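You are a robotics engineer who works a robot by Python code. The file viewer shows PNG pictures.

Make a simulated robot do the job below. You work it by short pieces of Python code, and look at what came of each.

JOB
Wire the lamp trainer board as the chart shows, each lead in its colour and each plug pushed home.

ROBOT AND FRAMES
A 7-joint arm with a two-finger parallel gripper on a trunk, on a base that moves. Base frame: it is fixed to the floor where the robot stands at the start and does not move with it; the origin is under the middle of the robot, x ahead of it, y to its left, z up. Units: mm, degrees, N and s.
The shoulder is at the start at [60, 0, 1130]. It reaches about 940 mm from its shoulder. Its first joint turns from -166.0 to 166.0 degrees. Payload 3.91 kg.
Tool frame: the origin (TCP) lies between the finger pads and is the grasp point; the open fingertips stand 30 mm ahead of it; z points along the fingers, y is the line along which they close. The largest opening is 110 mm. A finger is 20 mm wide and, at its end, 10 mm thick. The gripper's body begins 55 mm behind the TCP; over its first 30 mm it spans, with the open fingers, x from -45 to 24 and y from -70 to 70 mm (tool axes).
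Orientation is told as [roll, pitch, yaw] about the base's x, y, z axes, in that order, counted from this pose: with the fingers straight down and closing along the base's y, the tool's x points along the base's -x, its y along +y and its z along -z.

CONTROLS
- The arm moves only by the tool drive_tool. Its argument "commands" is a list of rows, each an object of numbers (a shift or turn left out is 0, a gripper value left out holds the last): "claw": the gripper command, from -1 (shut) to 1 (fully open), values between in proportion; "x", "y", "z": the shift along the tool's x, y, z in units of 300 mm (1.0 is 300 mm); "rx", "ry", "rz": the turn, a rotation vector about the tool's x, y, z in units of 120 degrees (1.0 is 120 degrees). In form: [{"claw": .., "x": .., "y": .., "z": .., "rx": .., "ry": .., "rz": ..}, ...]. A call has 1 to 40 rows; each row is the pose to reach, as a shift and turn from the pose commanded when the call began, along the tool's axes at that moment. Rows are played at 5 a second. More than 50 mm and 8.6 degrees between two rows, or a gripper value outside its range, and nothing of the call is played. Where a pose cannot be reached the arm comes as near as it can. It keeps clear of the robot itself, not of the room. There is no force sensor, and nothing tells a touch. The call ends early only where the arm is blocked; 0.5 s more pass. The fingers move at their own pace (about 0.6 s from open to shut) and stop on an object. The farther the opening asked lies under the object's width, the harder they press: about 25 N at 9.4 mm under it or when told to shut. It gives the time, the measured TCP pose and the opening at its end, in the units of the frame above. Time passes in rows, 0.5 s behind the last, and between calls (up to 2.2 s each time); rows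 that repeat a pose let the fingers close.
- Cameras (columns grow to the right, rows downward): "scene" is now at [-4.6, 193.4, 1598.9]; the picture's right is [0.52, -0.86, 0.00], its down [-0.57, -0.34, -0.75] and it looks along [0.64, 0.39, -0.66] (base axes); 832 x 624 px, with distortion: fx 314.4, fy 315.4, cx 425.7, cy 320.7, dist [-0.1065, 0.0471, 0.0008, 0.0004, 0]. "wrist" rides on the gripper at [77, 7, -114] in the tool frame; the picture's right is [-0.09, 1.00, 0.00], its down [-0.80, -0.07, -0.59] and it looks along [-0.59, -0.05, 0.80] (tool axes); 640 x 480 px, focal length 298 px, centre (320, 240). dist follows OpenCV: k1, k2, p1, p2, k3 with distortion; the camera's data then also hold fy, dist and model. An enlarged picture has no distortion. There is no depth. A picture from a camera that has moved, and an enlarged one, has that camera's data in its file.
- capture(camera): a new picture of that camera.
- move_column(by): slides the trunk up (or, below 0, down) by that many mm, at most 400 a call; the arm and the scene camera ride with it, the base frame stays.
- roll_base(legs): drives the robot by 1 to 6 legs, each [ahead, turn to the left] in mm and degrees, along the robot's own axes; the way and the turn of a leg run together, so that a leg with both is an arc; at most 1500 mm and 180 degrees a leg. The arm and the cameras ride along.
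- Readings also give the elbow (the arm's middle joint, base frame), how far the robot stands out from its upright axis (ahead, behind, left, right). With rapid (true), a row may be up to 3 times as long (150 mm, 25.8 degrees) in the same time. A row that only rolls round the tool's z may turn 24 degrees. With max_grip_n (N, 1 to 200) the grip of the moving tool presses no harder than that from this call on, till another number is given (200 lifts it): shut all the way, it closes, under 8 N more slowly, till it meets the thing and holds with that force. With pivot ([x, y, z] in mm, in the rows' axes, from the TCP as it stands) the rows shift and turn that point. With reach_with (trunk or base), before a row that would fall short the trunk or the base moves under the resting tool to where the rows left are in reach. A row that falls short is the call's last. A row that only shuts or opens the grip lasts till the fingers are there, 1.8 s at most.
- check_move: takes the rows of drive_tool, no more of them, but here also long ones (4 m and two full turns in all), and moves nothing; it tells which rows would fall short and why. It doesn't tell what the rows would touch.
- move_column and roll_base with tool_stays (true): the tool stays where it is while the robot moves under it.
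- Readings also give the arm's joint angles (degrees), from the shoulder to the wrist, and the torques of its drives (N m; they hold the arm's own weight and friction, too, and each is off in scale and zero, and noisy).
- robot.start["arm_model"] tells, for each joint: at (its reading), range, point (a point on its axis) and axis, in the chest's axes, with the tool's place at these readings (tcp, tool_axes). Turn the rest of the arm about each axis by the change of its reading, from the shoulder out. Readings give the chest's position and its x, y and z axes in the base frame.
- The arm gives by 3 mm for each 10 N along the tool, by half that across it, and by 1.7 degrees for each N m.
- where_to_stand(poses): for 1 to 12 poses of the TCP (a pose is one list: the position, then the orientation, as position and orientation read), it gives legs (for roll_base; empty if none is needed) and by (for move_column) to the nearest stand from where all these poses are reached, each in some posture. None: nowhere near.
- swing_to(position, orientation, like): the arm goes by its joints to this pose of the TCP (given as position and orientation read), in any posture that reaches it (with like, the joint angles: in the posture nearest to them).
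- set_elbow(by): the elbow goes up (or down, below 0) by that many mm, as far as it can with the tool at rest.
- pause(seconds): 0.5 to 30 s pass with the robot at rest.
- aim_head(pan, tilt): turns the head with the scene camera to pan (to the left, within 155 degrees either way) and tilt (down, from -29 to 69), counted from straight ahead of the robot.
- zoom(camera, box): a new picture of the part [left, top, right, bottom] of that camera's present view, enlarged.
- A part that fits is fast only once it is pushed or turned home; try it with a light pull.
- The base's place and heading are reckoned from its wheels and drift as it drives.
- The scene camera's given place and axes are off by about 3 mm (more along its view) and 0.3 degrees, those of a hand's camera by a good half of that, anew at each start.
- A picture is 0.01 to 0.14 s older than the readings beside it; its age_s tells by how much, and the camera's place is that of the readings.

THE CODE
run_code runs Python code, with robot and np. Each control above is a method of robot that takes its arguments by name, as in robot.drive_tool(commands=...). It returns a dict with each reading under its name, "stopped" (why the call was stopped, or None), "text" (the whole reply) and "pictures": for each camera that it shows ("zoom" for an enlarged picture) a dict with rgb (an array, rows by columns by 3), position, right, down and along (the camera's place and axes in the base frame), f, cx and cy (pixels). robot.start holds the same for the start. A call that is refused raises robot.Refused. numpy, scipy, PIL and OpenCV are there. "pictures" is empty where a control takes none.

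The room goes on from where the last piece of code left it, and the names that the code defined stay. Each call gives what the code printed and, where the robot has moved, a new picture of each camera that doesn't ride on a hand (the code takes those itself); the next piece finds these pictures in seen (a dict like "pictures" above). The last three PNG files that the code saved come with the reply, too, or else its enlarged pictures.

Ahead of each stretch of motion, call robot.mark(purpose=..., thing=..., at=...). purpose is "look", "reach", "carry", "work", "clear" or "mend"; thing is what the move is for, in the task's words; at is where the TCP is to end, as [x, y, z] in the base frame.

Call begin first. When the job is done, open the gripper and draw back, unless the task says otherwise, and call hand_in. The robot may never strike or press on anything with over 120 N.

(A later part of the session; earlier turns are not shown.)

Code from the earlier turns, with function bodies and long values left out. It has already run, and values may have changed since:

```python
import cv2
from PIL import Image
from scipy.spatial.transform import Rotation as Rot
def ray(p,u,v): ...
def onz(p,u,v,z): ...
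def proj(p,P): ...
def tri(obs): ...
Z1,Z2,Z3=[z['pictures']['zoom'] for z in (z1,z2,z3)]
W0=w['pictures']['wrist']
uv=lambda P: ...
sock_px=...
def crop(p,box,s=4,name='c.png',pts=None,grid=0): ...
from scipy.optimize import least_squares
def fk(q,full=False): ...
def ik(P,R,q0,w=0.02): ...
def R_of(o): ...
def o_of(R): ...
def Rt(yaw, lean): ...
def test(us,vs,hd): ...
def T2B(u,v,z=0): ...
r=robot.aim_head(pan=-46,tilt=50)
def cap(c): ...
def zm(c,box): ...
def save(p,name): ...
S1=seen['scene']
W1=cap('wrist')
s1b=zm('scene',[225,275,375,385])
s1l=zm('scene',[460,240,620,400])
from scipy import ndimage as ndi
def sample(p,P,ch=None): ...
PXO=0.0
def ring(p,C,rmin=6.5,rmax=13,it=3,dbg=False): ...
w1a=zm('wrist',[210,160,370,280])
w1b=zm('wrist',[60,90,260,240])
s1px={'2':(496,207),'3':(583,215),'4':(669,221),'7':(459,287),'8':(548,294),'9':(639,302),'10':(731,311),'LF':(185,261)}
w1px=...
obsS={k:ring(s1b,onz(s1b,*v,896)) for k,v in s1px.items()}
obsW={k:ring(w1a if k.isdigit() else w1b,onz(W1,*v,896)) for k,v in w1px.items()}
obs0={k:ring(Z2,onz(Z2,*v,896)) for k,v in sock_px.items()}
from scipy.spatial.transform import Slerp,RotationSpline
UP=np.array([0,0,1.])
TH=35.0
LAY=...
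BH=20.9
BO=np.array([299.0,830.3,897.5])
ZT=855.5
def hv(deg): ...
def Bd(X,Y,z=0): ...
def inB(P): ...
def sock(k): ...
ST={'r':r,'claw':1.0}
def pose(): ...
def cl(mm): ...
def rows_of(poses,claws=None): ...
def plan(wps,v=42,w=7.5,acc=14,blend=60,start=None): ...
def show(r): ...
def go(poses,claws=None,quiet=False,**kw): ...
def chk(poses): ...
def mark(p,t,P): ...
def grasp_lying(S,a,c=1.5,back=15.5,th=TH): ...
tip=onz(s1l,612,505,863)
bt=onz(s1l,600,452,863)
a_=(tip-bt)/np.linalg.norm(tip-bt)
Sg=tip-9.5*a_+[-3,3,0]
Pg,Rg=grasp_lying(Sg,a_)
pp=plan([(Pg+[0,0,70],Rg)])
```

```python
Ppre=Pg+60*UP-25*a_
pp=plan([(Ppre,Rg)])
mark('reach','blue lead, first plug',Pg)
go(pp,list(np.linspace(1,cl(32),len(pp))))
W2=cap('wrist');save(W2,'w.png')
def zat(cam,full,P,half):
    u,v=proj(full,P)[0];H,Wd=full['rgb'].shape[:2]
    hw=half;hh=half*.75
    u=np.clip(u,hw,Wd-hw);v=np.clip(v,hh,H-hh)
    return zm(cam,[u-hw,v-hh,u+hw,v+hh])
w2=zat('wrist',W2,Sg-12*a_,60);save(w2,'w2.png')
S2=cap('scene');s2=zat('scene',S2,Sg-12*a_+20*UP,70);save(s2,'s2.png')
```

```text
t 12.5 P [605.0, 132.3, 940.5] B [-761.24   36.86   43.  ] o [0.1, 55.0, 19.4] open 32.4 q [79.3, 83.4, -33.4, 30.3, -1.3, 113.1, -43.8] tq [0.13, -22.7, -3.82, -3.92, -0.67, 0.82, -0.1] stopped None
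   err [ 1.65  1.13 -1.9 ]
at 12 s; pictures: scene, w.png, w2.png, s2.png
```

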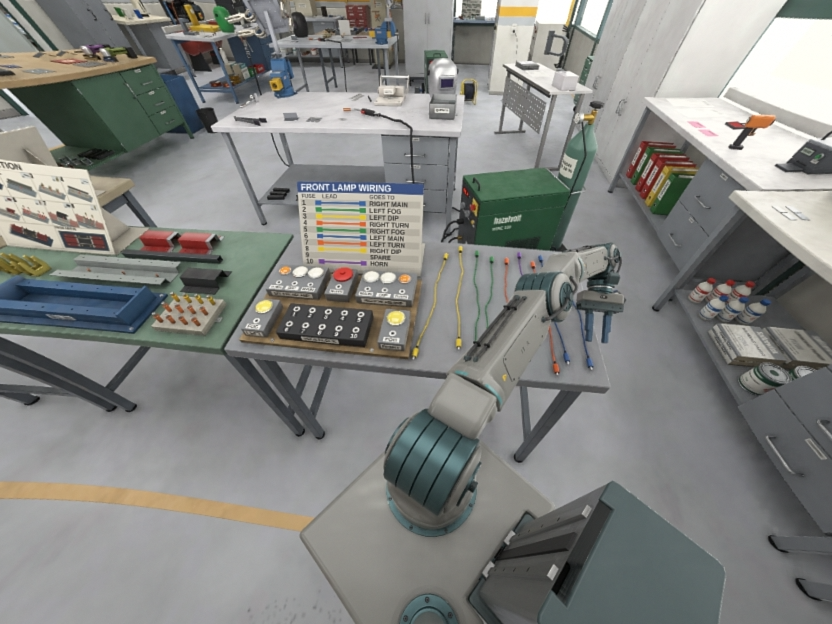

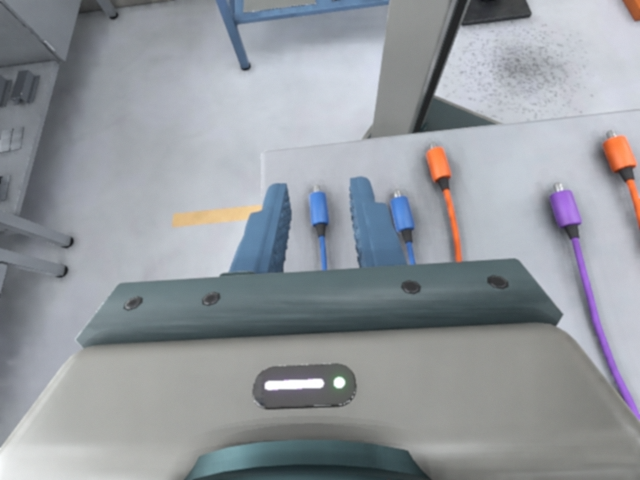

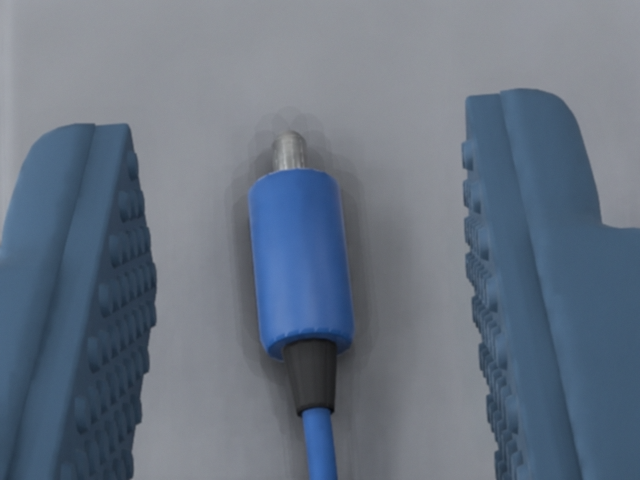

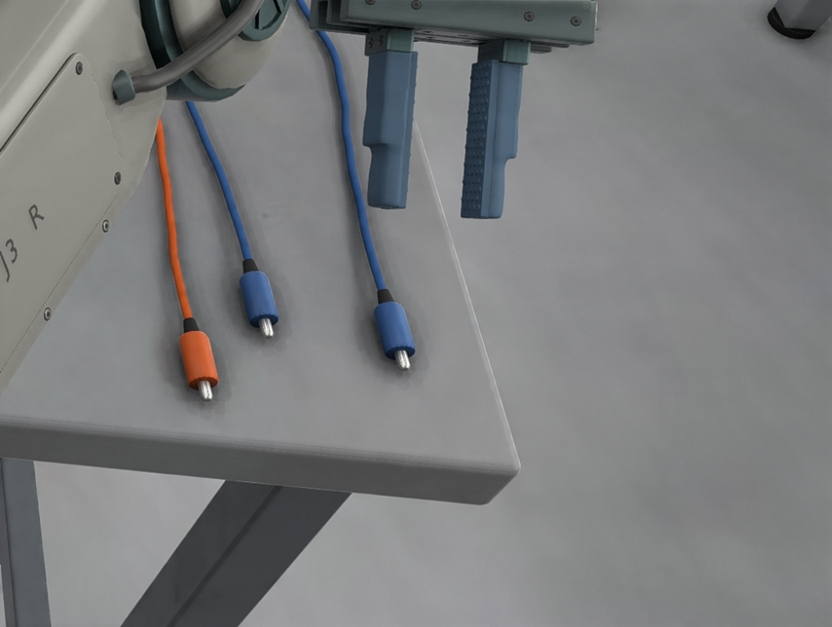

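```python
SH=dict(R=7.0,Lb=28.0,rp=3.0,Lp=10.0,Lt=10.0)
def frame(a):
    a=a/np.linalg.norm(a);t=np.cross(a,[0.31,0.57,0.76]);t/=np.linalg.norm(t);return a,t,np.cross(a,t)
def model_pts(S,a,cam,sh=SH,parts='srfpt'):
    """edge points and tangents, as seen from cam"""
    a=a/np.linalg.norm(a);d=cam-S;da=d@a;dp=d-da*a;D=np.linalg.norm(dp);e1=dp/D;e2=np.cross(a,e1)
    P=[];T=[];tag=[]
    def side(r,ss,t):
        c=r/D;s_=np.sqrt(1-c*c)
        for sg in (1,-1):
            for s in ss: P.append(S+s*a+r*(c*e1+sg*s_*e2));T.append(a);tag.append(t)
    def arc(r,s,angs,t):
        for ph in np.radians(angs):
            P.append(S+s*a+r*(np.cos(ph)*e1+np.sin(ph)*e2));T.append(-np.sin(ph)*e1+np.cos(ph)*e2);tag.append(t)
    R,Lb=sh['R'],sh['Lb']
    if 's' in parts: side(R,np.linspace(-Lb+2,-2,14),'s')
    near=np.linspace(-65,65,14);far=np.r_[np.linspace(110,140,4),np.linspace(-140,-110,4)]
    if sh.get('mode',da<0):   # seen from behind
        if 'f' in parts: arc(R-.15,-0.2,near,'f')
        if 'r' in parts: arc(R-.15,-Lb+.2,far,'r')
        vis=R*abs(da)/D
    else:
        if 'r' in parts: arc(R-.15,-Lb+.2,near,'r')
        if 'f' in parts: arc(R-.15,-0.2,far,'f')
        vis=0
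    if 'p' in parts: side(sh['rp'],np.linspace(min(max(vis+.7,2),5),sh['Lp']-3.2,4),'p')
    if 't' in parts:
        c=S+(sh['Lp']-sh['rp'])*a;v=(cam-c)/np.linalg.norm(cam-c);b1=a-(a@v)*v;b1/=np.linalg.norm(b1)
        for ph in np.radians(np.linspace(-45,45,5)):
            P.append(c+sh['rp']*(np.cos(ph)*b1+np.sin(ph)*e2));T.append(-np.sin(ph)*b1+np.cos(ph)*e2);tag.append('t')
    return np.array(P),np.array(T),np.array(tag)
def edges(p,P,T,rng,sig=1.2):
    U=proj(p,P);U2=proj(p,P+0.05*T);t=U2-U;t/=np.linalg.norm(t,axis=1)[:,None];N=np.stack([-t[:,1],t[:,0]],1)
    ss=np.arange(-rng-4,rng+4.01,0.25);im=p['rgb'].astype(np.float32);acc=0
    for o in (-1.5,0,1.5):
        X=U[:,None,:]+ss[None,:,None]*N[:,None,:]+o*t[:,None,:]
        acc=acc+np.stack([ndi.map_coordinates(im[...,c],[X[...,1],X[...,0]],order=1,mode='nearest') for c in range(3)],-1)/3
    f=np.stack([acc.mean(-1)*.8,acc[...,0]-acc[...,1],acc[...,2]-(acc[...,0]+acc[...,1])/2],-1)
    g=np.linalg.norm(ndi.gaussian_filter1d(f,sig*4,axis=1,order=1,mode='nearest'),axis=-1)*4
    g2=g*np.exp(-.5*(ss/(rng*1.0))**2)*(np.abs(ss)<=rng)
    j=g2.argmax(1)
    for _ in range(6):
        j=np.clip(j,1,len(ss)-2);i=np.arange(len(j));j=j+(g[i,j+1]>g[i,j])*1-(g[i,j-1]>g[i,j])*1
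    j=np.clip(j,1,len(ss)-2)
    return U+ss[j][:,None]*N,N,g[np.arange(len(j)),j]
def overlay(p,S,a,name,E=None,sh=SH,extra=None,sc=1):
    im=cv2.resize(p['rgb'],None,fx=sc,fy=sc,interpolation=cv2.INTER_CUBIC) if sc!=1 else p['rgb'].copy()
    im=np.ascontiguousarray(im)
    f=lambda u:(int(round((u[0]+.5)*sc-.5)),int(round((u[1]+.5)*sc-.5)))
    P,T,_=model_pts(S,a,np.array(p['position']),sh)
    if E is not None:
        for u in E: cv2.circle(im,f(u),2,(0,255,0),-1)
    for u in proj(p,P): cv2.circle(im,f(u),1,(255,0,0),-1)
    if extra is not None:
        for u in proj(p,extra): cv2.drawMarker(im,f(u),(255,0,255),cv2.MARKER_CROSS,9,1)
    if name: save(im,name)
    return im
def fit(ps,unpack,x0,prior=None,rngs=(14,8,5,3),parts='srfpt',wts=None):
    x=np.array(x0,float);wts=wts or [1]*len(ps)
    for rng in rngs:
        Es=[]
        for i,p in enumerate(ps):
            S,a,sh=unpack(x,i);cam=np.array(p['position']);mode=bool((cam-S)@a<0);P,T,tg=model_pts(S,a,cam,dict(sh,mode=mode),parts);E,N,g=edges(p,P,T,rng);Es.append((E,N,np.clip(g/4,0,1),mode,tg))
        def f(x):
            out=[]
            for i,p in enumerate(ps):
                S,a,sh=unpack(x,i);E,N,w_,mode,_=Es[i];P,T,_=model_pts(S,a,np.array(p['position']),dict(sh,mode=mode),parts)
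                out.append(wts[i]*w_*((proj(p,P)-E)*N).sum(1))
            if prior: out.append(prior(x))
            return np.concatenate(out)
        sol=least_squares(f,x,loss='cauchy',f_scale=max(rng/5,0.7));x=sol.x
    res=sol.fun[:sum(len(e_[0]) for e_ in Es)]
    return x,[e_[0] for e_ in Es],(round(float(np.median(np.abs(res))),2),round(float(np.mean(np.abs(res)<1.5)),2))
t_w=onz(w2,289,131,863);b_w=onz(w2,315,409,863);t_s=onz(s2,405,369,863);b_s=onz(s2,382,289,863)
print(t_w,b_w,t_s,b_s,tri([(w2,289,133),(s2,405,367)]),tri([(w2,315,411),(s2,382,292)]))
aw=(t_w-b_w)/np.linalg.norm(t_w-b_w)
def un(x,i):
    sh=dict(R=x[3],Lb=x[4],rp=x[5],Lp=x[6]);S=np.array([x[0],x[1],863.])
    if i==1: S=S+[x[7],x[8],0]
    return S,hv(x[2]),sh
S_=t_w-10*aw
x,Es,q=fit([w2,s2],un,[S_[0],S_[1],np.degrees(np.arctan2(aw[1],aw[0])),7,28,3,10,*(t_s-t_w)[:2]],rngs=(8,5,3,3))
print(x,q)
overlay(w2,*un(x,0)[:2],'w.png',Es[0],un(x,0)[2],sc=2);im=overlay(s2,*un(x,1)[:2],None,Es[1],un(x,1)[2],sc=4);save(im[1100:1550,1400:1800],'s.png')
```

```text
[542.91 106.47 863.  ] [583.32 122.2  863.  ] [539.85 104.91 863.  ] [582.66 122.15 863.  ] (array([542.25, 105.39, 861.32]), [np.float64(0.7522840806823521), np.float64(0.7522840806823355)]) (array([582.82, 121.59, 860.65]), [np.float64(0.31314302177982245), np.float64(0.3131430217798406)])
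[ 551.82  109.61 -158.18    6.65   28.21    1.45    8.3    -5.89   -2.27] (0.33, 0.83)
at 12 s; pictures: w.png, s.png
```

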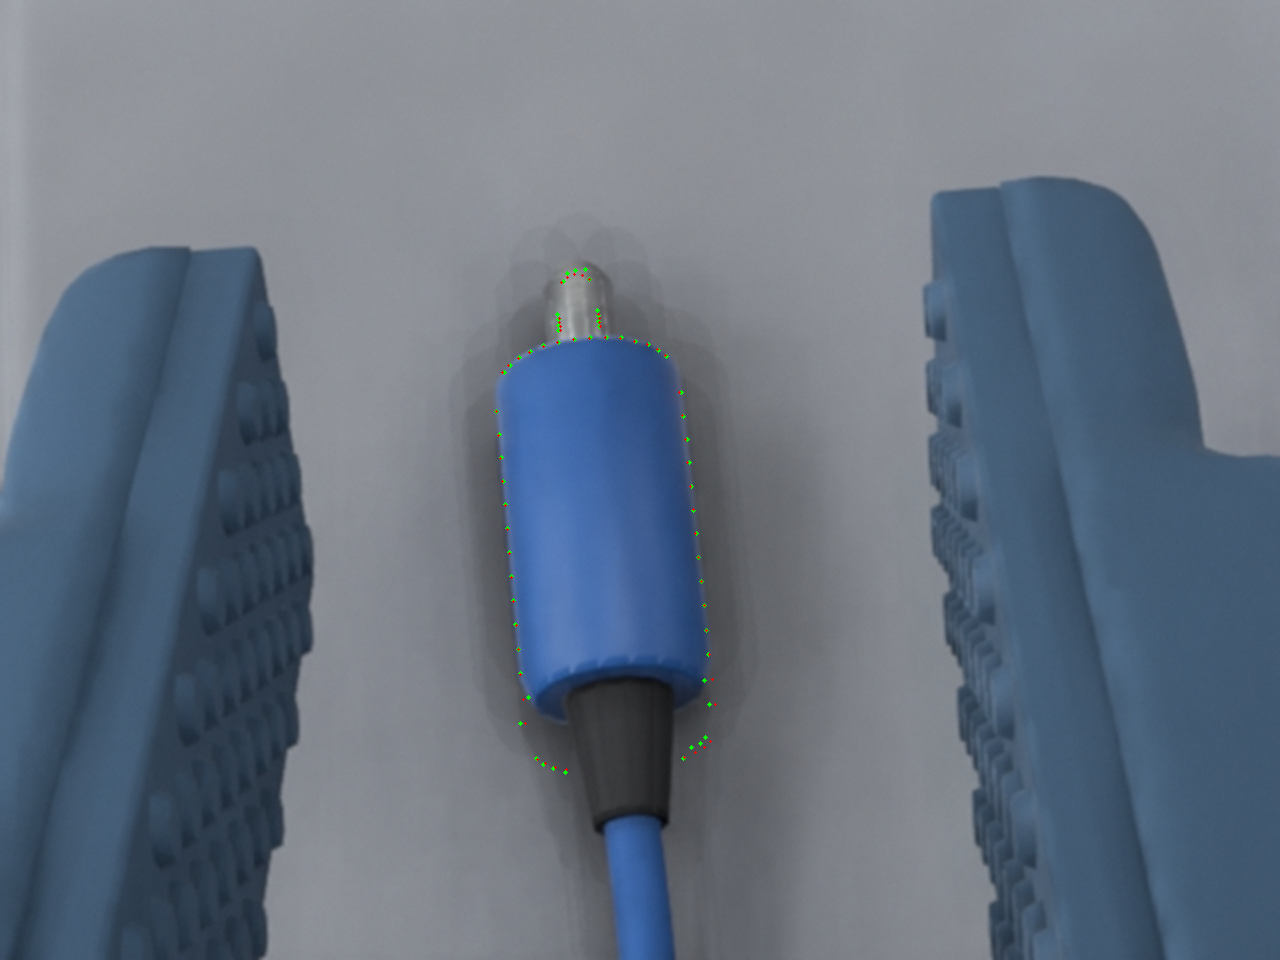

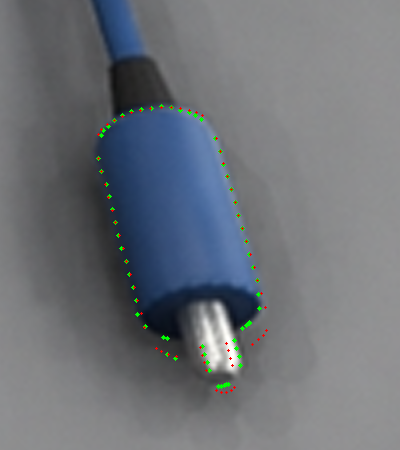

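```python
x0=[551.8,109.6,-158.2,6.7,24.3,2.3,8.7,-3,-1.2]
x,Es,q=fit([w2,s2],un,x0,rngs=(5,3,3),parts='srf',prior=lambda x:np.array([x[5]-2.3,x[6]-8.7])*10)
print(x,q)
overlay(w2,*un(x,0)[:2],'w.png',Es[0],un(x,0)[2],sc=2);im=overlay(s2,*un(x,1)[:2],None,Es[1],un(x,1)[2],sc=4);save(im[1100:1550,1400:1800],'s.png')
Pm,Rm=pose()
def intool(p,Pm,Rm):
    q=dict(p);q['position']=Rm.T@(np.array(p['position'])-Pm)
    for k in('right','down','along'): q[k]=Rm.T@np.array(p[k])
    return q
wt=intool(w2,Pm,Rm);print({k:v for k,v in wt.items() if k!='rgb'})
op=32.4
print(proj(wt,[[10,-op/2,30],[10,op/2,30],[10,-op/2-10,30],[-10,-op/2,30]]))
st=intool(s2,Pm,Rm)
print(proj(st,[[10,-op/2,30],[-10,-op/2,30],[10,op/2,30],[-10,op/2,30],[-10,op/2+10,30],[-10,-op/2-10,30]]))
crop(s2,[350,130,530,240],6,'c.png',pts=proj(st,[[sx*10,sy*(op/2+t),30] for sx in(1,-1) for sy in (1,-1) for t in (0,10)]))
```

```text
[ 551.79  109.7  -158.52    6.66   24.37    2.3     8.7    -2.72   -0.99] (0.24, 0.97)
{'position': array([  78.34,    7.6 , -114.06]), 'right': array([-0.09,  1.  , -0.  ]), 'down': array([-0.8 , -0.07, -0.59]), 'along': array([-0.59, -0.05,  0.8 ]), 'f': 1592.3, 'cx': 306.7, 'cy': 427.7, 'age_s': 0.036}
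[[126.33 131.67]
 [454.11 104.5 ]
 [ 26.57 139.94]
 [155.7  302.89]]
[[475.38 221.72]
 [454.53 222.38]
 [403.15 213.62]
 [384.11 214.47]
 [362.47 212.04]
 [476.37 224.83]]
at 12 s; pictures: w.png, s.png, c.png
```

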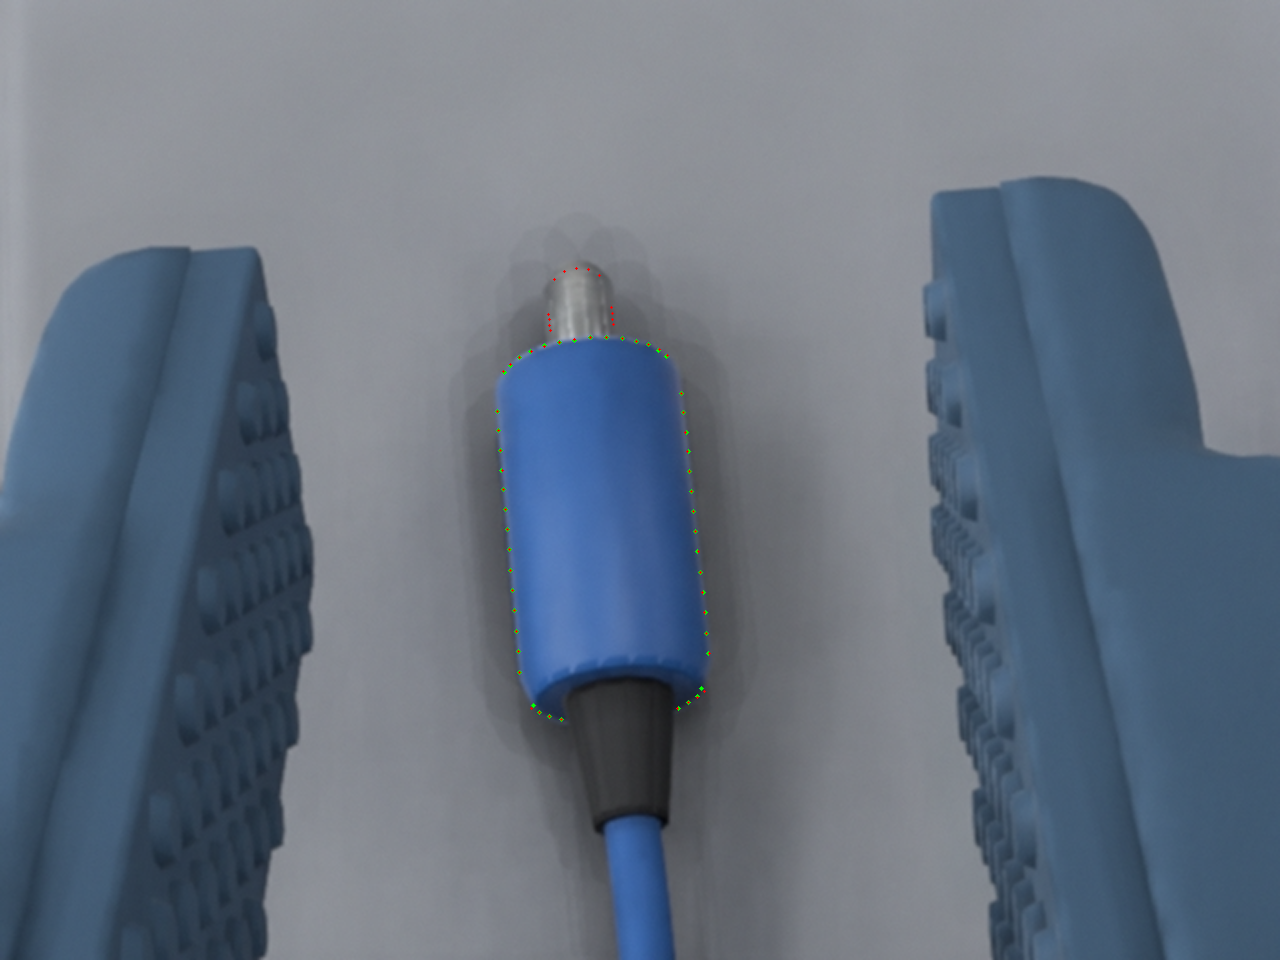

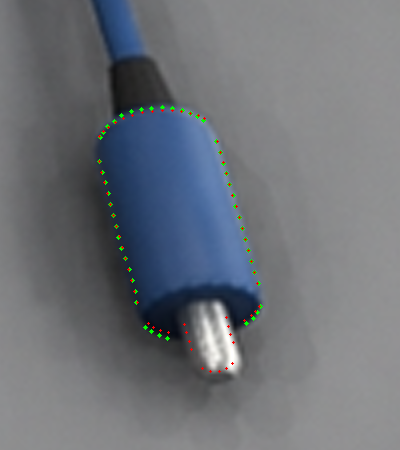

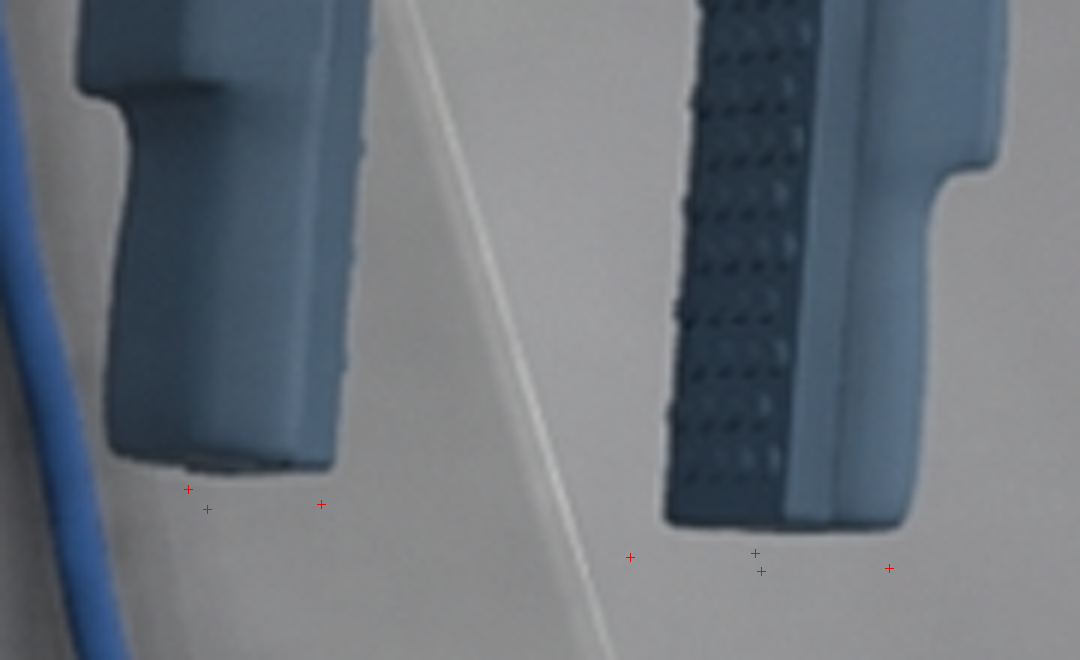

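```python
CAL=[(W0,np.array(robot.start['position']),R_of(robot.start['orientation'])),(W1,np.array([196.8,683.6,1134.4]),R_of([0,0,73.5])),(W2,Pm,Rm)]
def camR(p):
    M=np.stack([p['right'],p['down'],p['along']],1);u_,_,vt=np.linalg.svd(M);return u_@vt
for p,P_,R_ in CAL:
    t=intool(p,P_,R_);print(t['position'],np.degrees(Rot.from_matrix(camR(t)).as_rotvec()))
print(robot.capture(camera='wrist')['text'])
q=np.array(ST['r']['joint angles']);p_,r_=fk(q);Rc=np.array(ST['r']['chest axes']).T;print(Rc@p_+ST['r']['chest position'],o_of(Rc@r_))
# scene camera tied to the fingertips
c6=lambda u,v:np.array([350+(u+.5)/6-.5,130+(v+.5)/6-.5])
obs=np.array([c6(786,521),c6(665,524),c6(333,467)]);mod=np.array([[10,-op/2-.5,30],[-10,-op/2-.5,30],[10,op/2+.5,30]])[[0,1,2]]
print(obs-proj(st,mod))
dpx=(obs-proj(st,mod)).mean(0)
dist_=(mod.mean(0)-st['position'])@st['along']
st2=dict(st);st2['position']=st['position']-(dpx[0]*st['right']+dpx[1]*st['down'])*dist_/st['f']
obsw=np.array([[129,124],[467,97]]);modw=np.array([[10,-op/2-.5,30],[10,op/2+.5,30]])
dpw=(obsw-proj(wt,modw)).mean(0);print(obsw-proj(wt,modw))
dw=(modw.mean(0)-wt['position'])@wt['along']
wt2=dict(wt);wt2['position']=wt['position']-(dpw[0]*wt['right']+dpw[1]*wt['down'])*dw/wt['f'];print(wt2['position'])
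Sw,aw,shw=un(x,0);Ss,_,_=un(x,1)
X,rr=tri([(wt2,*proj(w2,Sw-12*aw)[0]),(st2,*proj(s2,Ss-12*aw)[0])]);print(Pm+Rm@X,rr, Sw-12*aw)
xs,Es,q=fit([s2],lambda x,i:(np.array([x[0],x[1],863.]),hv(x[2]),dict(R=x[3],Lb=x[4],rp=2.3,Lp=9)),[*Ss[:2],-158.5,6.7,24.5],rngs=(3,3),parts='srf');print(xs,q)
```

```text
[  75.6    8.3 -113.9] [-27.57 -30.13  91.49]
[  74.76    6.64 -113.9 ] [-27.67 -30.33  91.45]
[  78.34    7.6  -114.06] [-27.69 -30.14  91.58]
taken
[604.05 133.06 941.19] [ 0.3  54.9  19.54]
[[ 4.09 -5.43]
 [ 4.79 -5.59]
 [ 3.05 -6.08]]
[[ 7.67 -8.09]
 [ 7.77 -7.07]]
[  77.81    6.79 -114.51]
[561.36 112.44 856.76] [np.float64(0.10482267074888957), np.float64(0.10482267074888844)] [562.96 114.09 863.  ]
[ 548.36  108.47 -158.58    6.64   25.4 ] (0.23, 1.0)
at 12 s; pictures: none, as the robot has not moved
```

```python
SH=dict(R=6.75,Lb=25.0,rp=2.35,Lp=9.3)
Cw=Pm+Rm@X;aw=hv(-158.5);Sg=Cw+12.2*aw
ZT=850.2
Pg,Rg=grasp_lying(Sg,aw,c=1.2,back=14.5)
print(Pg,o_of(Rg))
pp=plan([(Pg+[0,0,10],Rg)],acc=10)
go(pp,[cl(28)]*len(pp))
Pm,Rm=pose();W3=cap('wrist');CAL.append((W3,Pm,Rm));print(intool(W3,Pm,Rm)['position'])
w3=zat('wrist',W3,Sg-12*aw,60);save(w3,'w2.png')
S3=cap('scene');s3=zat('scene',S3,Sg-12*aw+10*UP,55);save(s3,'s2.png')
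```

```text
[581.03 120.19 876.8 ] [ 0.  55.  21.5]
t 14.0 P [580.8, 118.2, 889.4] B [-765.78    9.23   -8.1 ] o [-0.6, 55.1, 20.6] open 28.0 q [77.3, 83.1, -33.0, 42.2, -1.8, 101.7, -42.9] tq [0.03, -21.94, -4.28, -3.56, -0.57, 0.85, -0.06] stopped None
   err [-0.23 -1.99  2.6 ]
[  77.03    8.19 -115.84]
at 14 s; pictures: scene, w2.png, s2.png
```

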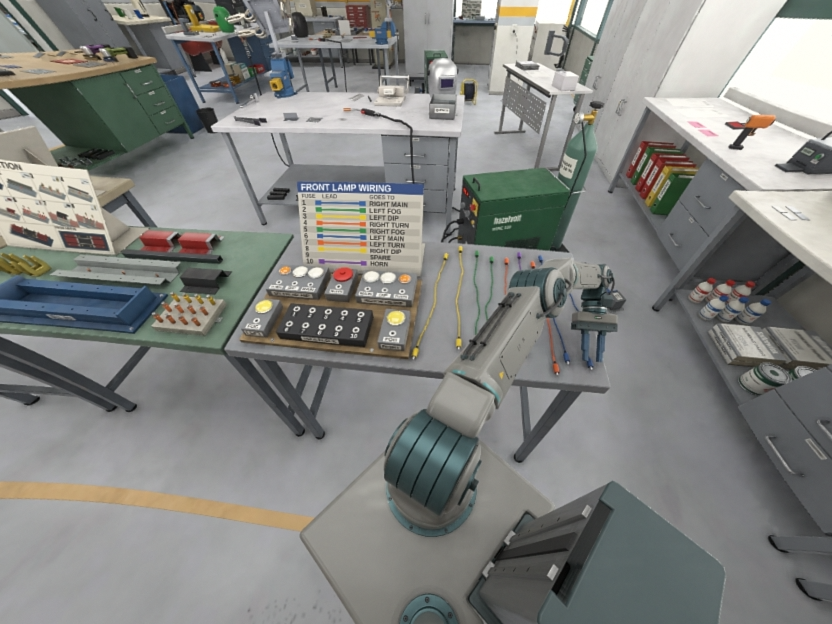

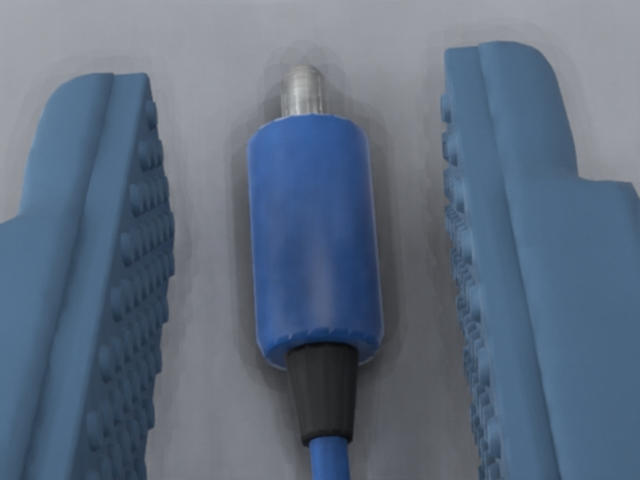

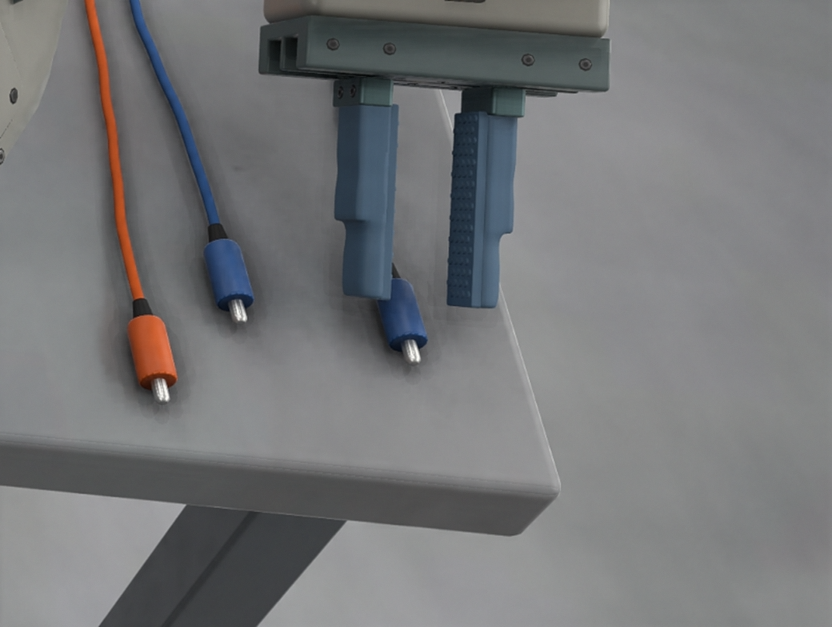

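```python
RCT=Rot.from_matrix([camR(intool(*c_)) for c_ in CAL]).mean().as_matrix()
print(np.mean([intool(*c_)['position'] for c_ in CAL],0),[np.degrees(Rot.from_matrix(camR(intool(*c_))@RCT.T).as_rotvec()) for c_ in CAL])
PCT=np.array([77,7,-114.])
def T(p):
    q=dict(p);q['position']=PCT.copy();q['right'],q['down'],q['along']=RCT.T.copy();return q
print(proj(T(w3),[[10,-14.5,30],[10,14.5,30]]),proj(T(w2),[[10,-16.7,30],[10,16.7,30]]))
crop(w3,[100,40,180,120],8,'c1.png');crop(w3,[420,20,500,100],8,'c2.png')
c1=np.array(Image.open('c1.png'));c2=np.array(Image.open('c2.png'));save(np.hstack([c1,c2]),'c1.png')
crop(s3,[330,240,520,380],6,'c2.png')
```

```text
[  76.43    7.68 -114.43] [array([ 0.03,  0.05, -0.03]), array([ 0.1 , -0.14, -0.01]), array([-0.06, -0.02,  0.04]), array([-0.07,  0.11,  0.01])]
[[147.4   69.03]
 [442.48  44.77]] [[126.35 119.85]
 [466.2   91.92]]
at 14 s; pictures: c1.png, c2.png
```

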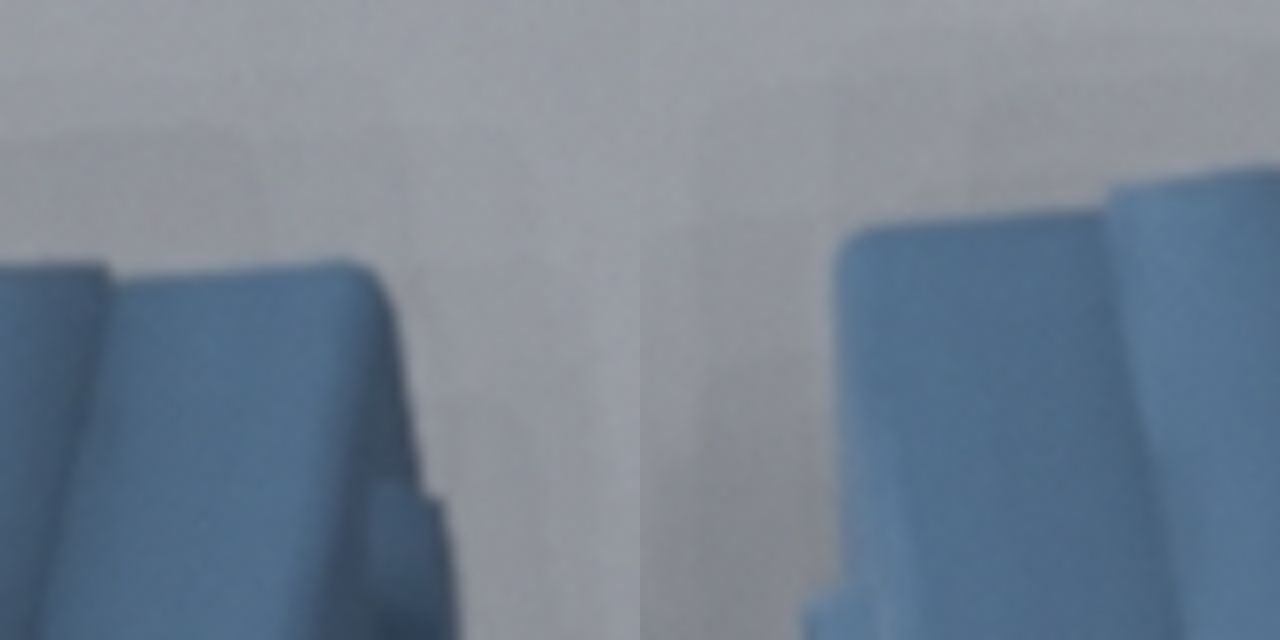

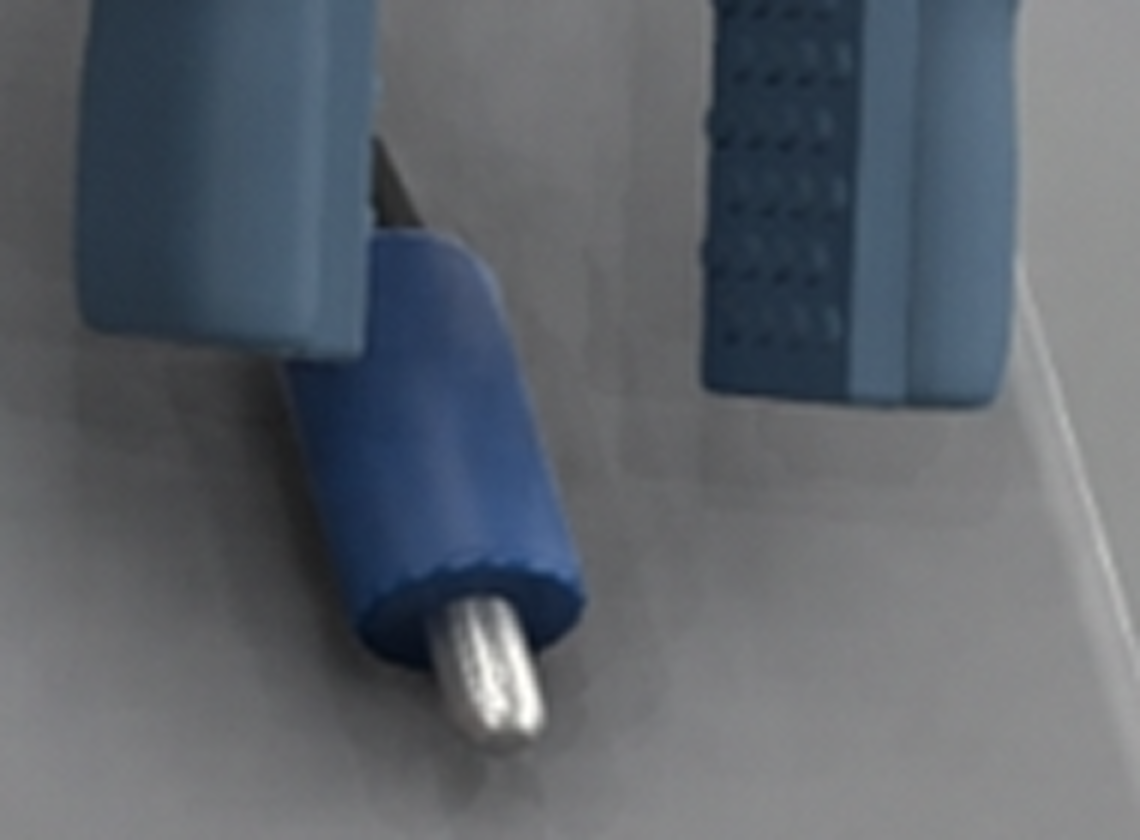

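```python
st=intool(s3,Pm,Rm);op=28.0
c6=lambda u,v:np.array([330+(u+.5)/6-.5,240+(v+.5)/6-.5])
obs=np.array([c6(850,403),c6(700,392),c6(363,358)]);mod=np.array([[9.7,-op/2-.5,29.7],[-9.7,-op/2-.5,29.7],[9.7,op/2+.5,29.7]])
print(obs-proj(st,mod));dpx=(obs-proj(st,mod)).mean(0);dist_=(mod.mean(0)-st['position'])@st['along']
st2=dict(st);st2['position']=st['position']-(dpx[0]*st['right']+dpx[1]*st['down'])*dist_/st['f']
upT=Rm.T@UP
def adir(al,be): # plug axis in the tool frame: angle from z toward x, then toward y
    al,be=np.radians([al,be]);return np.array([np.sin(al)*np.cos(be),np.sin(be),np.cos(al)*np.cos(be)])
X,rr=tri([(T(w3),302,70),(st2,*c6(503,735))]);print(X,rr)
S_=X-8.5*adir(35,0)
un=lambda x,i:(x[:3],adir(x[3],x[4]),dict(R=x[5],Lb=x[6],rp=2.35,Lp=9.3))
x,Es,q=fit([T(w3),st2],un,[*S_,35,0,6.75,25],rngs=(6,4,3,3),parts='srf',prior=lambda x:np.array([adir(x[3],x[4])@upT*500]));print(x,q)
overlay(T(w3),*un(x,0)[:2],'w.png',Es[0],un(x,0)[2],sc=2);im=overlay(st2,*un(x,1)[:2],None,Es[1],un(x,1)[2],sc=4);save(im[1050:1500,1400:1800],'s.png')
K=np.array([-10,0,30.]);print('corner above axis',(K-x[:3])@upT,'behind shoulder',(x[:3]-K)@adir(*x[3:5]),'world',Pm+Rm@x[:3])
# two wrist views, with the reported camera poses
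xx,Es,q=fit([w2,w3],lambda x,i:(x[:3]+(i==0)*np.array([x[6],x[7],0]),hv(x[3]),dict(R=x[4],Lb=x[5],rp=2.35,Lp=9.3)),[*(Pm+Rm@x[:3]),-158.5,6.75,25,0,0],rngs=(14,8,4,3),parts='srf');print(xx,q)
```

```text
[[-0.31 -7.06]
 [-0.38 -6.58]
 [-1.86 -7.45]]
[-2.27 -0.21 52.58] [np.float64(0.17723427155600055), np.float64(0.17723427155599117)]
[-7.61 -0.27 45.59 34.89 -0.52  6.88 24.88] (0.26, 0.94)
corner above axis 6.954973652207813 behind shoulder 14.161353710929111 world [550.14 105.88 857.08]
[ 429.06   46.53  594.7  -158.51   18.19   58.07   -0.01    1.74] (0.26, 0.89)
at 14 s; pictures: w.png, s.png
```

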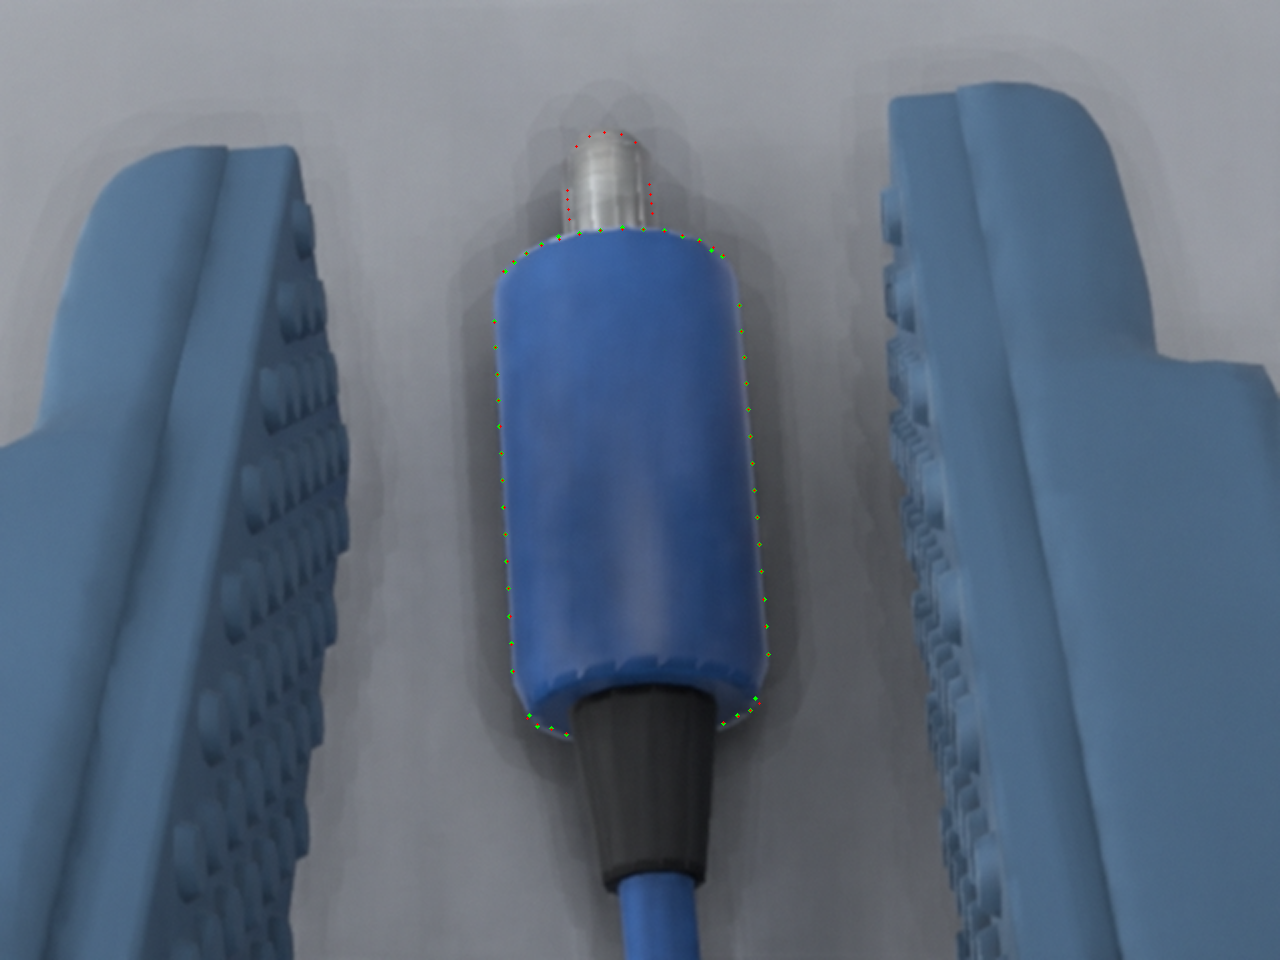

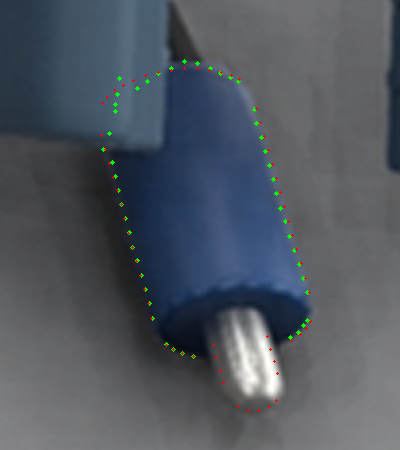

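```python
SH=dict(R=6.88,Lb=24.9,rp=2.45,Lp=9.3)
Pm,Rm=pose()
Pg=Pm-12.5*UP+Rm@np.array([0,-.3,0])
pp=[(Pm+(Pg-Pm)*f,Rm) for f in (.35,.8,1,1)]
go(pp,[cl(28)]*3+[-1])
def inhand(S0_,al=35,name='w.png',fixal=None,rngs=(14,8,4,3),parts='srf',p=None,y0=True):
    if p is None:
        Wf=cap('wrist');p=zat('wrist',T(Wf),np.array(S0_)-8*adir(al,0),53.4)
    un=lambda x,i:(x[:3],adir(x[3],x[4]),SH)
    x,Es,q=fit([T(p)],un,[*S0_,al,0],rngs=rngs,parts=parts,prior=lambda x:np.array([0 if fixal is None else (x[3]-fixal)*5]))
    overlay(T(p),*un(x,0)[:2],name,Es[0],sc=2)
    print('in hand S',x[:3],'angles',x[3:],q)
    return x,p
xh,ph=inhand(x[:3]+12.5*(Rm.T@UP))
```

```text
t 15.3 P [582.2, 117.4, 876.3] B [-767.02   10.25  -21.2 ] o [-0.5, 55.1, 20.7] open 12.6 q [77.9, 84.9, -32.7, 40.1, -1.6, 101.8, -42.4] tq [-0.18, -22.2, -4.41, -3.46, -0.66, 0.81, -0.07] stopped None
   err [ 1.29 -0.52 -0.6 ]
in hand S [ 3.7  -0.09 37.93] angles [33.45 -0.14] (0.56, 0.72)
at 15 s; pictures: scene, w.png
```

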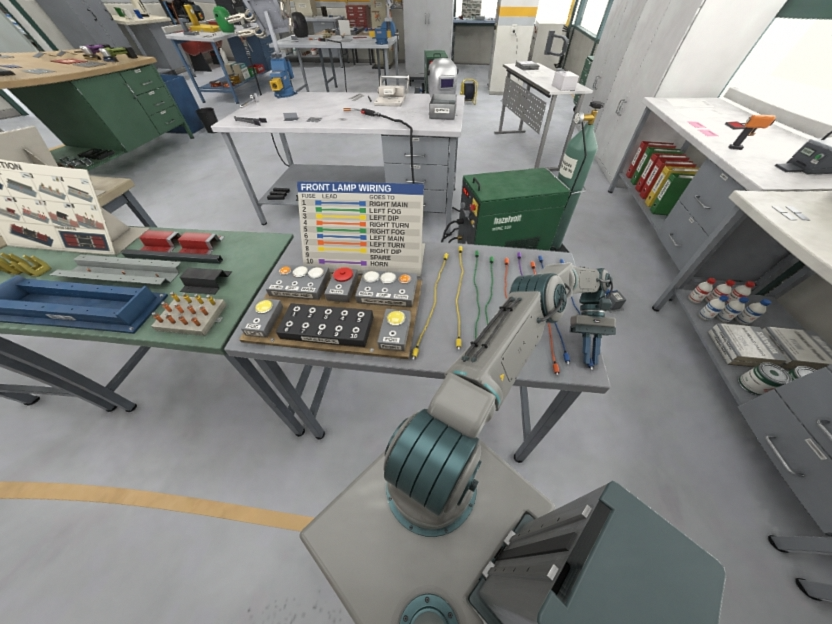

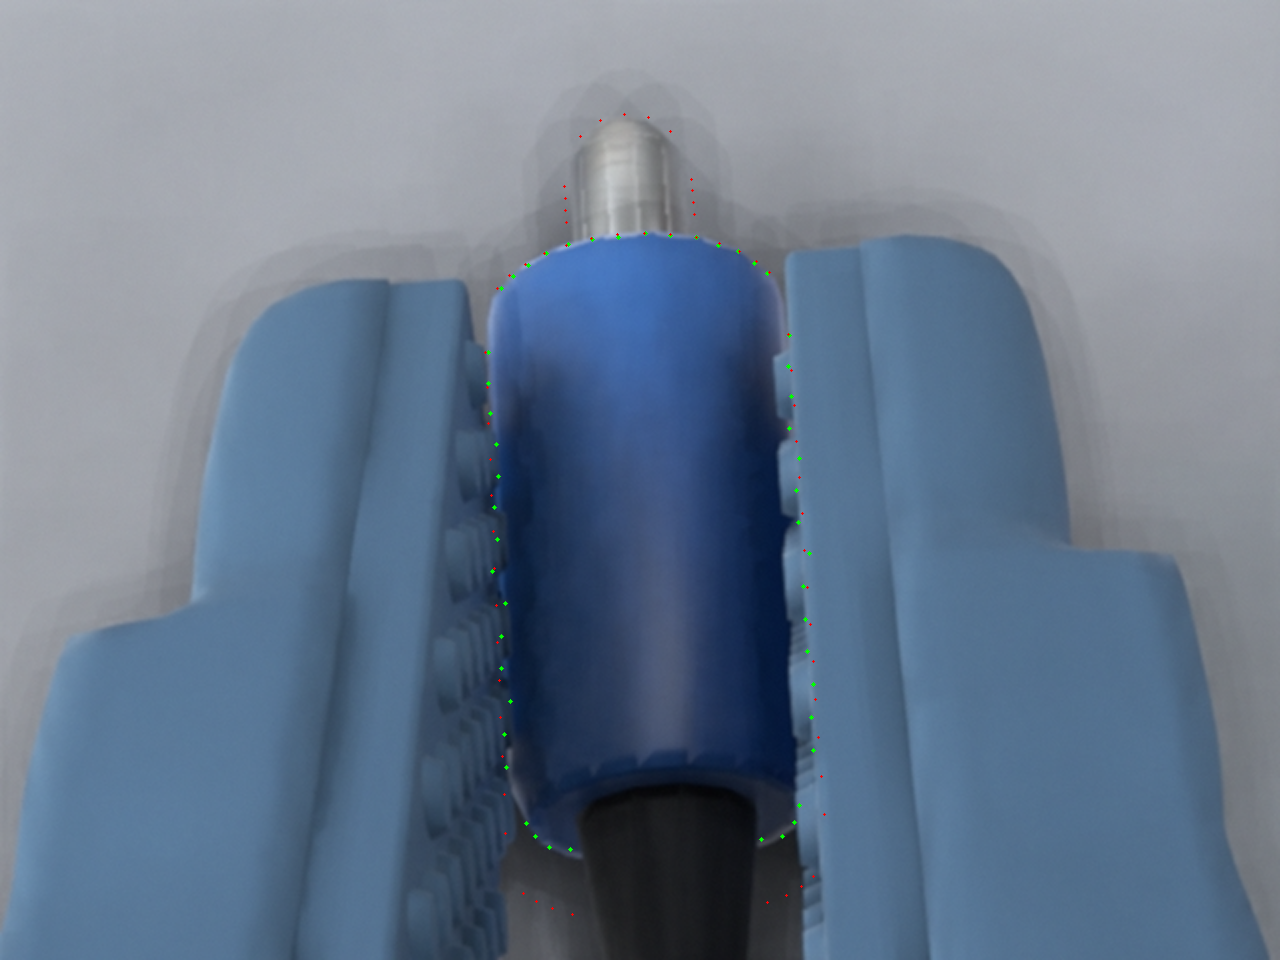

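```python
SH=dict(R=6.88,Lb=24.9,rp=2.45,Lp=9.3,rb0=3.9,rb1=2.7,Lt=9.5,cf=0.3,cr=0.3)
def model_pts(S,a,cam,sh=None,parts='srfptb'):
    sh=dict(SH,**(sh or {}))
    a=a/np.linalg.norm(a);d=cam-S;da=d@a;dp=d-da*a;D=np.linalg.norm(dp);e1=dp/D;e2=np.cross(a,e1)
    P=[];T_=[];tag=[]
    def side(r,ss,t,k=0,s0=0):
        for sg in (1,-1):
            for s in ss:
                rr=r+k*(s-s0);c=np.clip((r+k*(da-s0))/D,-.95,.95);s_=np.sqrt(1-c*c);nn=c*e1+sg*s_*e2
                P.append(S+s*a+rr*nn);T_.append(a+k*nn);tag.append(t)
    def arc(r,s,angs,t):
        for ph in np.radians(angs):
            P.append(S+s*a+r*(np.cos(ph)*e1+np.sin(ph)*e2));T_.append(-np.sin(ph)*e1+np.cos(ph)*e2);tag.append(t)
    R,Lb=sh['R'],sh['Lb']
    if 's' in parts: side(R,np.linspace(-Lb+2,-2,14),'s')
    if 'e' in parts: side(R,np.linspace(-2.6,-1.2,3),'e')
    near=np.linspace(-70,70,16);far=np.r_[np.linspace(112,140,5),np.linspace(-140,-112,5)]
    if sh.get('mode',da<0):
        if 'f' in parts: arc(R-sh['cf'],0,near,'f')
        if 'r' in parts: arc(R-sh['cr'],-Lb,far,'r')
        if 'b' in parts: arc(sh['rb0'],-Lb,np.linspace(-70,70,8),'b')
        vis=R*abs(da)/D
    else:
        if 'r' in parts: arc(R-sh['cr'],-Lb,near,'r')
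        if 'f' in parts: arc(R-sh['cf'],0,far,'f')
        vis=0
    if 'b' in parts:
        side(sh['rb0'],-Lb-np.linspace(2.5,sh['Lt']-1.5,6),'b',k=(sh['rb0']-sh['rb1'])/sh['Lt'],s0=-Lb)
        arc(1.95 if sh.get('mode',da<0) else sh['rb1'],-Lb-sh['Lt'],np.linspace(-50,50,6),'c')
    if 'p' in parts: side(sh['rp'],np.linspace(min(max(vis+.7,2),5),sh['Lp']-3.2,4),'p')
    if 't' in parts:
        c=S+(sh['Lp']-sh['rp'])*a;v=(cam-c)/np.linalg.norm(cam-c);b1=a-(a@v)*v;b1/=np.linalg.norm(b1)
        for ph in np.radians(np.linspace(-45,45,5)):
            P.append(c+sh['rp']*(np.cos(ph)*b1+np.sin(ph)*e2));T_.append(-np.sin(ph)*b1+np.cos(ph)*e2);tag.append('t')
    return np.array(P),np.array(T_),np.array(tag)
def overlay(p,S,a,name,E=None,sh=None,extra=None,sc=1,parts='srfptb'):
    im=np.ascontiguousarray(cv2.resize(p['rgb'],None,fx=sc,fy=sc,interpolation=cv2.INTER_CUBIC))
    f=lambda u:(int(round((u[0]+.5)*sc-.5)),int(round((u[1]+.5)*sc-.5)))
    P,_,_=model_pts(S,a,np.array(p['position']),sh,parts)
    if E is not None:
        for u in E: cv2.circle(im,f(u),2,(0,255,0),-1)
    for u in proj(p,P): cv2.circle(im,f(u),1,(255,0,0),-1)
    if extra is not None:
        for u in proj(p,extra): cv2.drawMarker(im,f(u),(255,0,255),cv2.MARKER_CROSS,9,1)
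    if name: save(im,name)
    return im
X3=x.copy();keys=['R','Lb','rb0','rb1','Lt','cf','cr']
un=lambda x,i:(np.array([x[0],x[1],X3[2]]),adir(34.9,x[2]),dict(zip(keys,x[3:])))
xs,Es,q=fit([T(w3)],un,[X3[0],X3[1],X3[4],*[SH[k] for k in keys]],rngs=(8,5,3,3),parts='srfb',prior=lambda x:np.array([(x[0]-X3[0])*20]))
print(xs,q);SH.update(dict(zip(keys,xs[3:])))
overlay(T(w3),*un(xs,0)[:2],'s.png',Es[0],sc=2)
def inhand(S0_,al=35,name='w.png',fixal=None,rngs=(14,8,4,3),parts='erfb',p=None):
    if p is None:
        Wf=cap('wrist');p=zat('wrist',T(Wf),np.array(S0_)-12.5*adir(al,0),53.4)
    un=lambda x,i:(x[:3],adir(x[3],x[4]),SH)
    x,Es,q=fit([T(p)],un,[*S0_,al,0],rngs=rngs,parts=parts,prior=lambda x:np.array([0 if fixal is None else (x[3]-fixal)*5]))
    if name: overlay(T(p),*un(x,0)[:2],name,Es[0],sc=2)
    print('in hand S',x[:3],'angles',x[3:],q)
    return x,p
xh,ph=inhand(xh[:3],34.9)
```

```text
[-7.61 -0.28 -0.55  6.89 25.35  3.96  2.64  9.81  0.44  0.73] (0.2, 0.99)
in hand S [ 3.94 -0.07 37.78] angles [35.22 -0.37] (0.24, 0.95)
at 15 s; pictures: s.png, w.png
```

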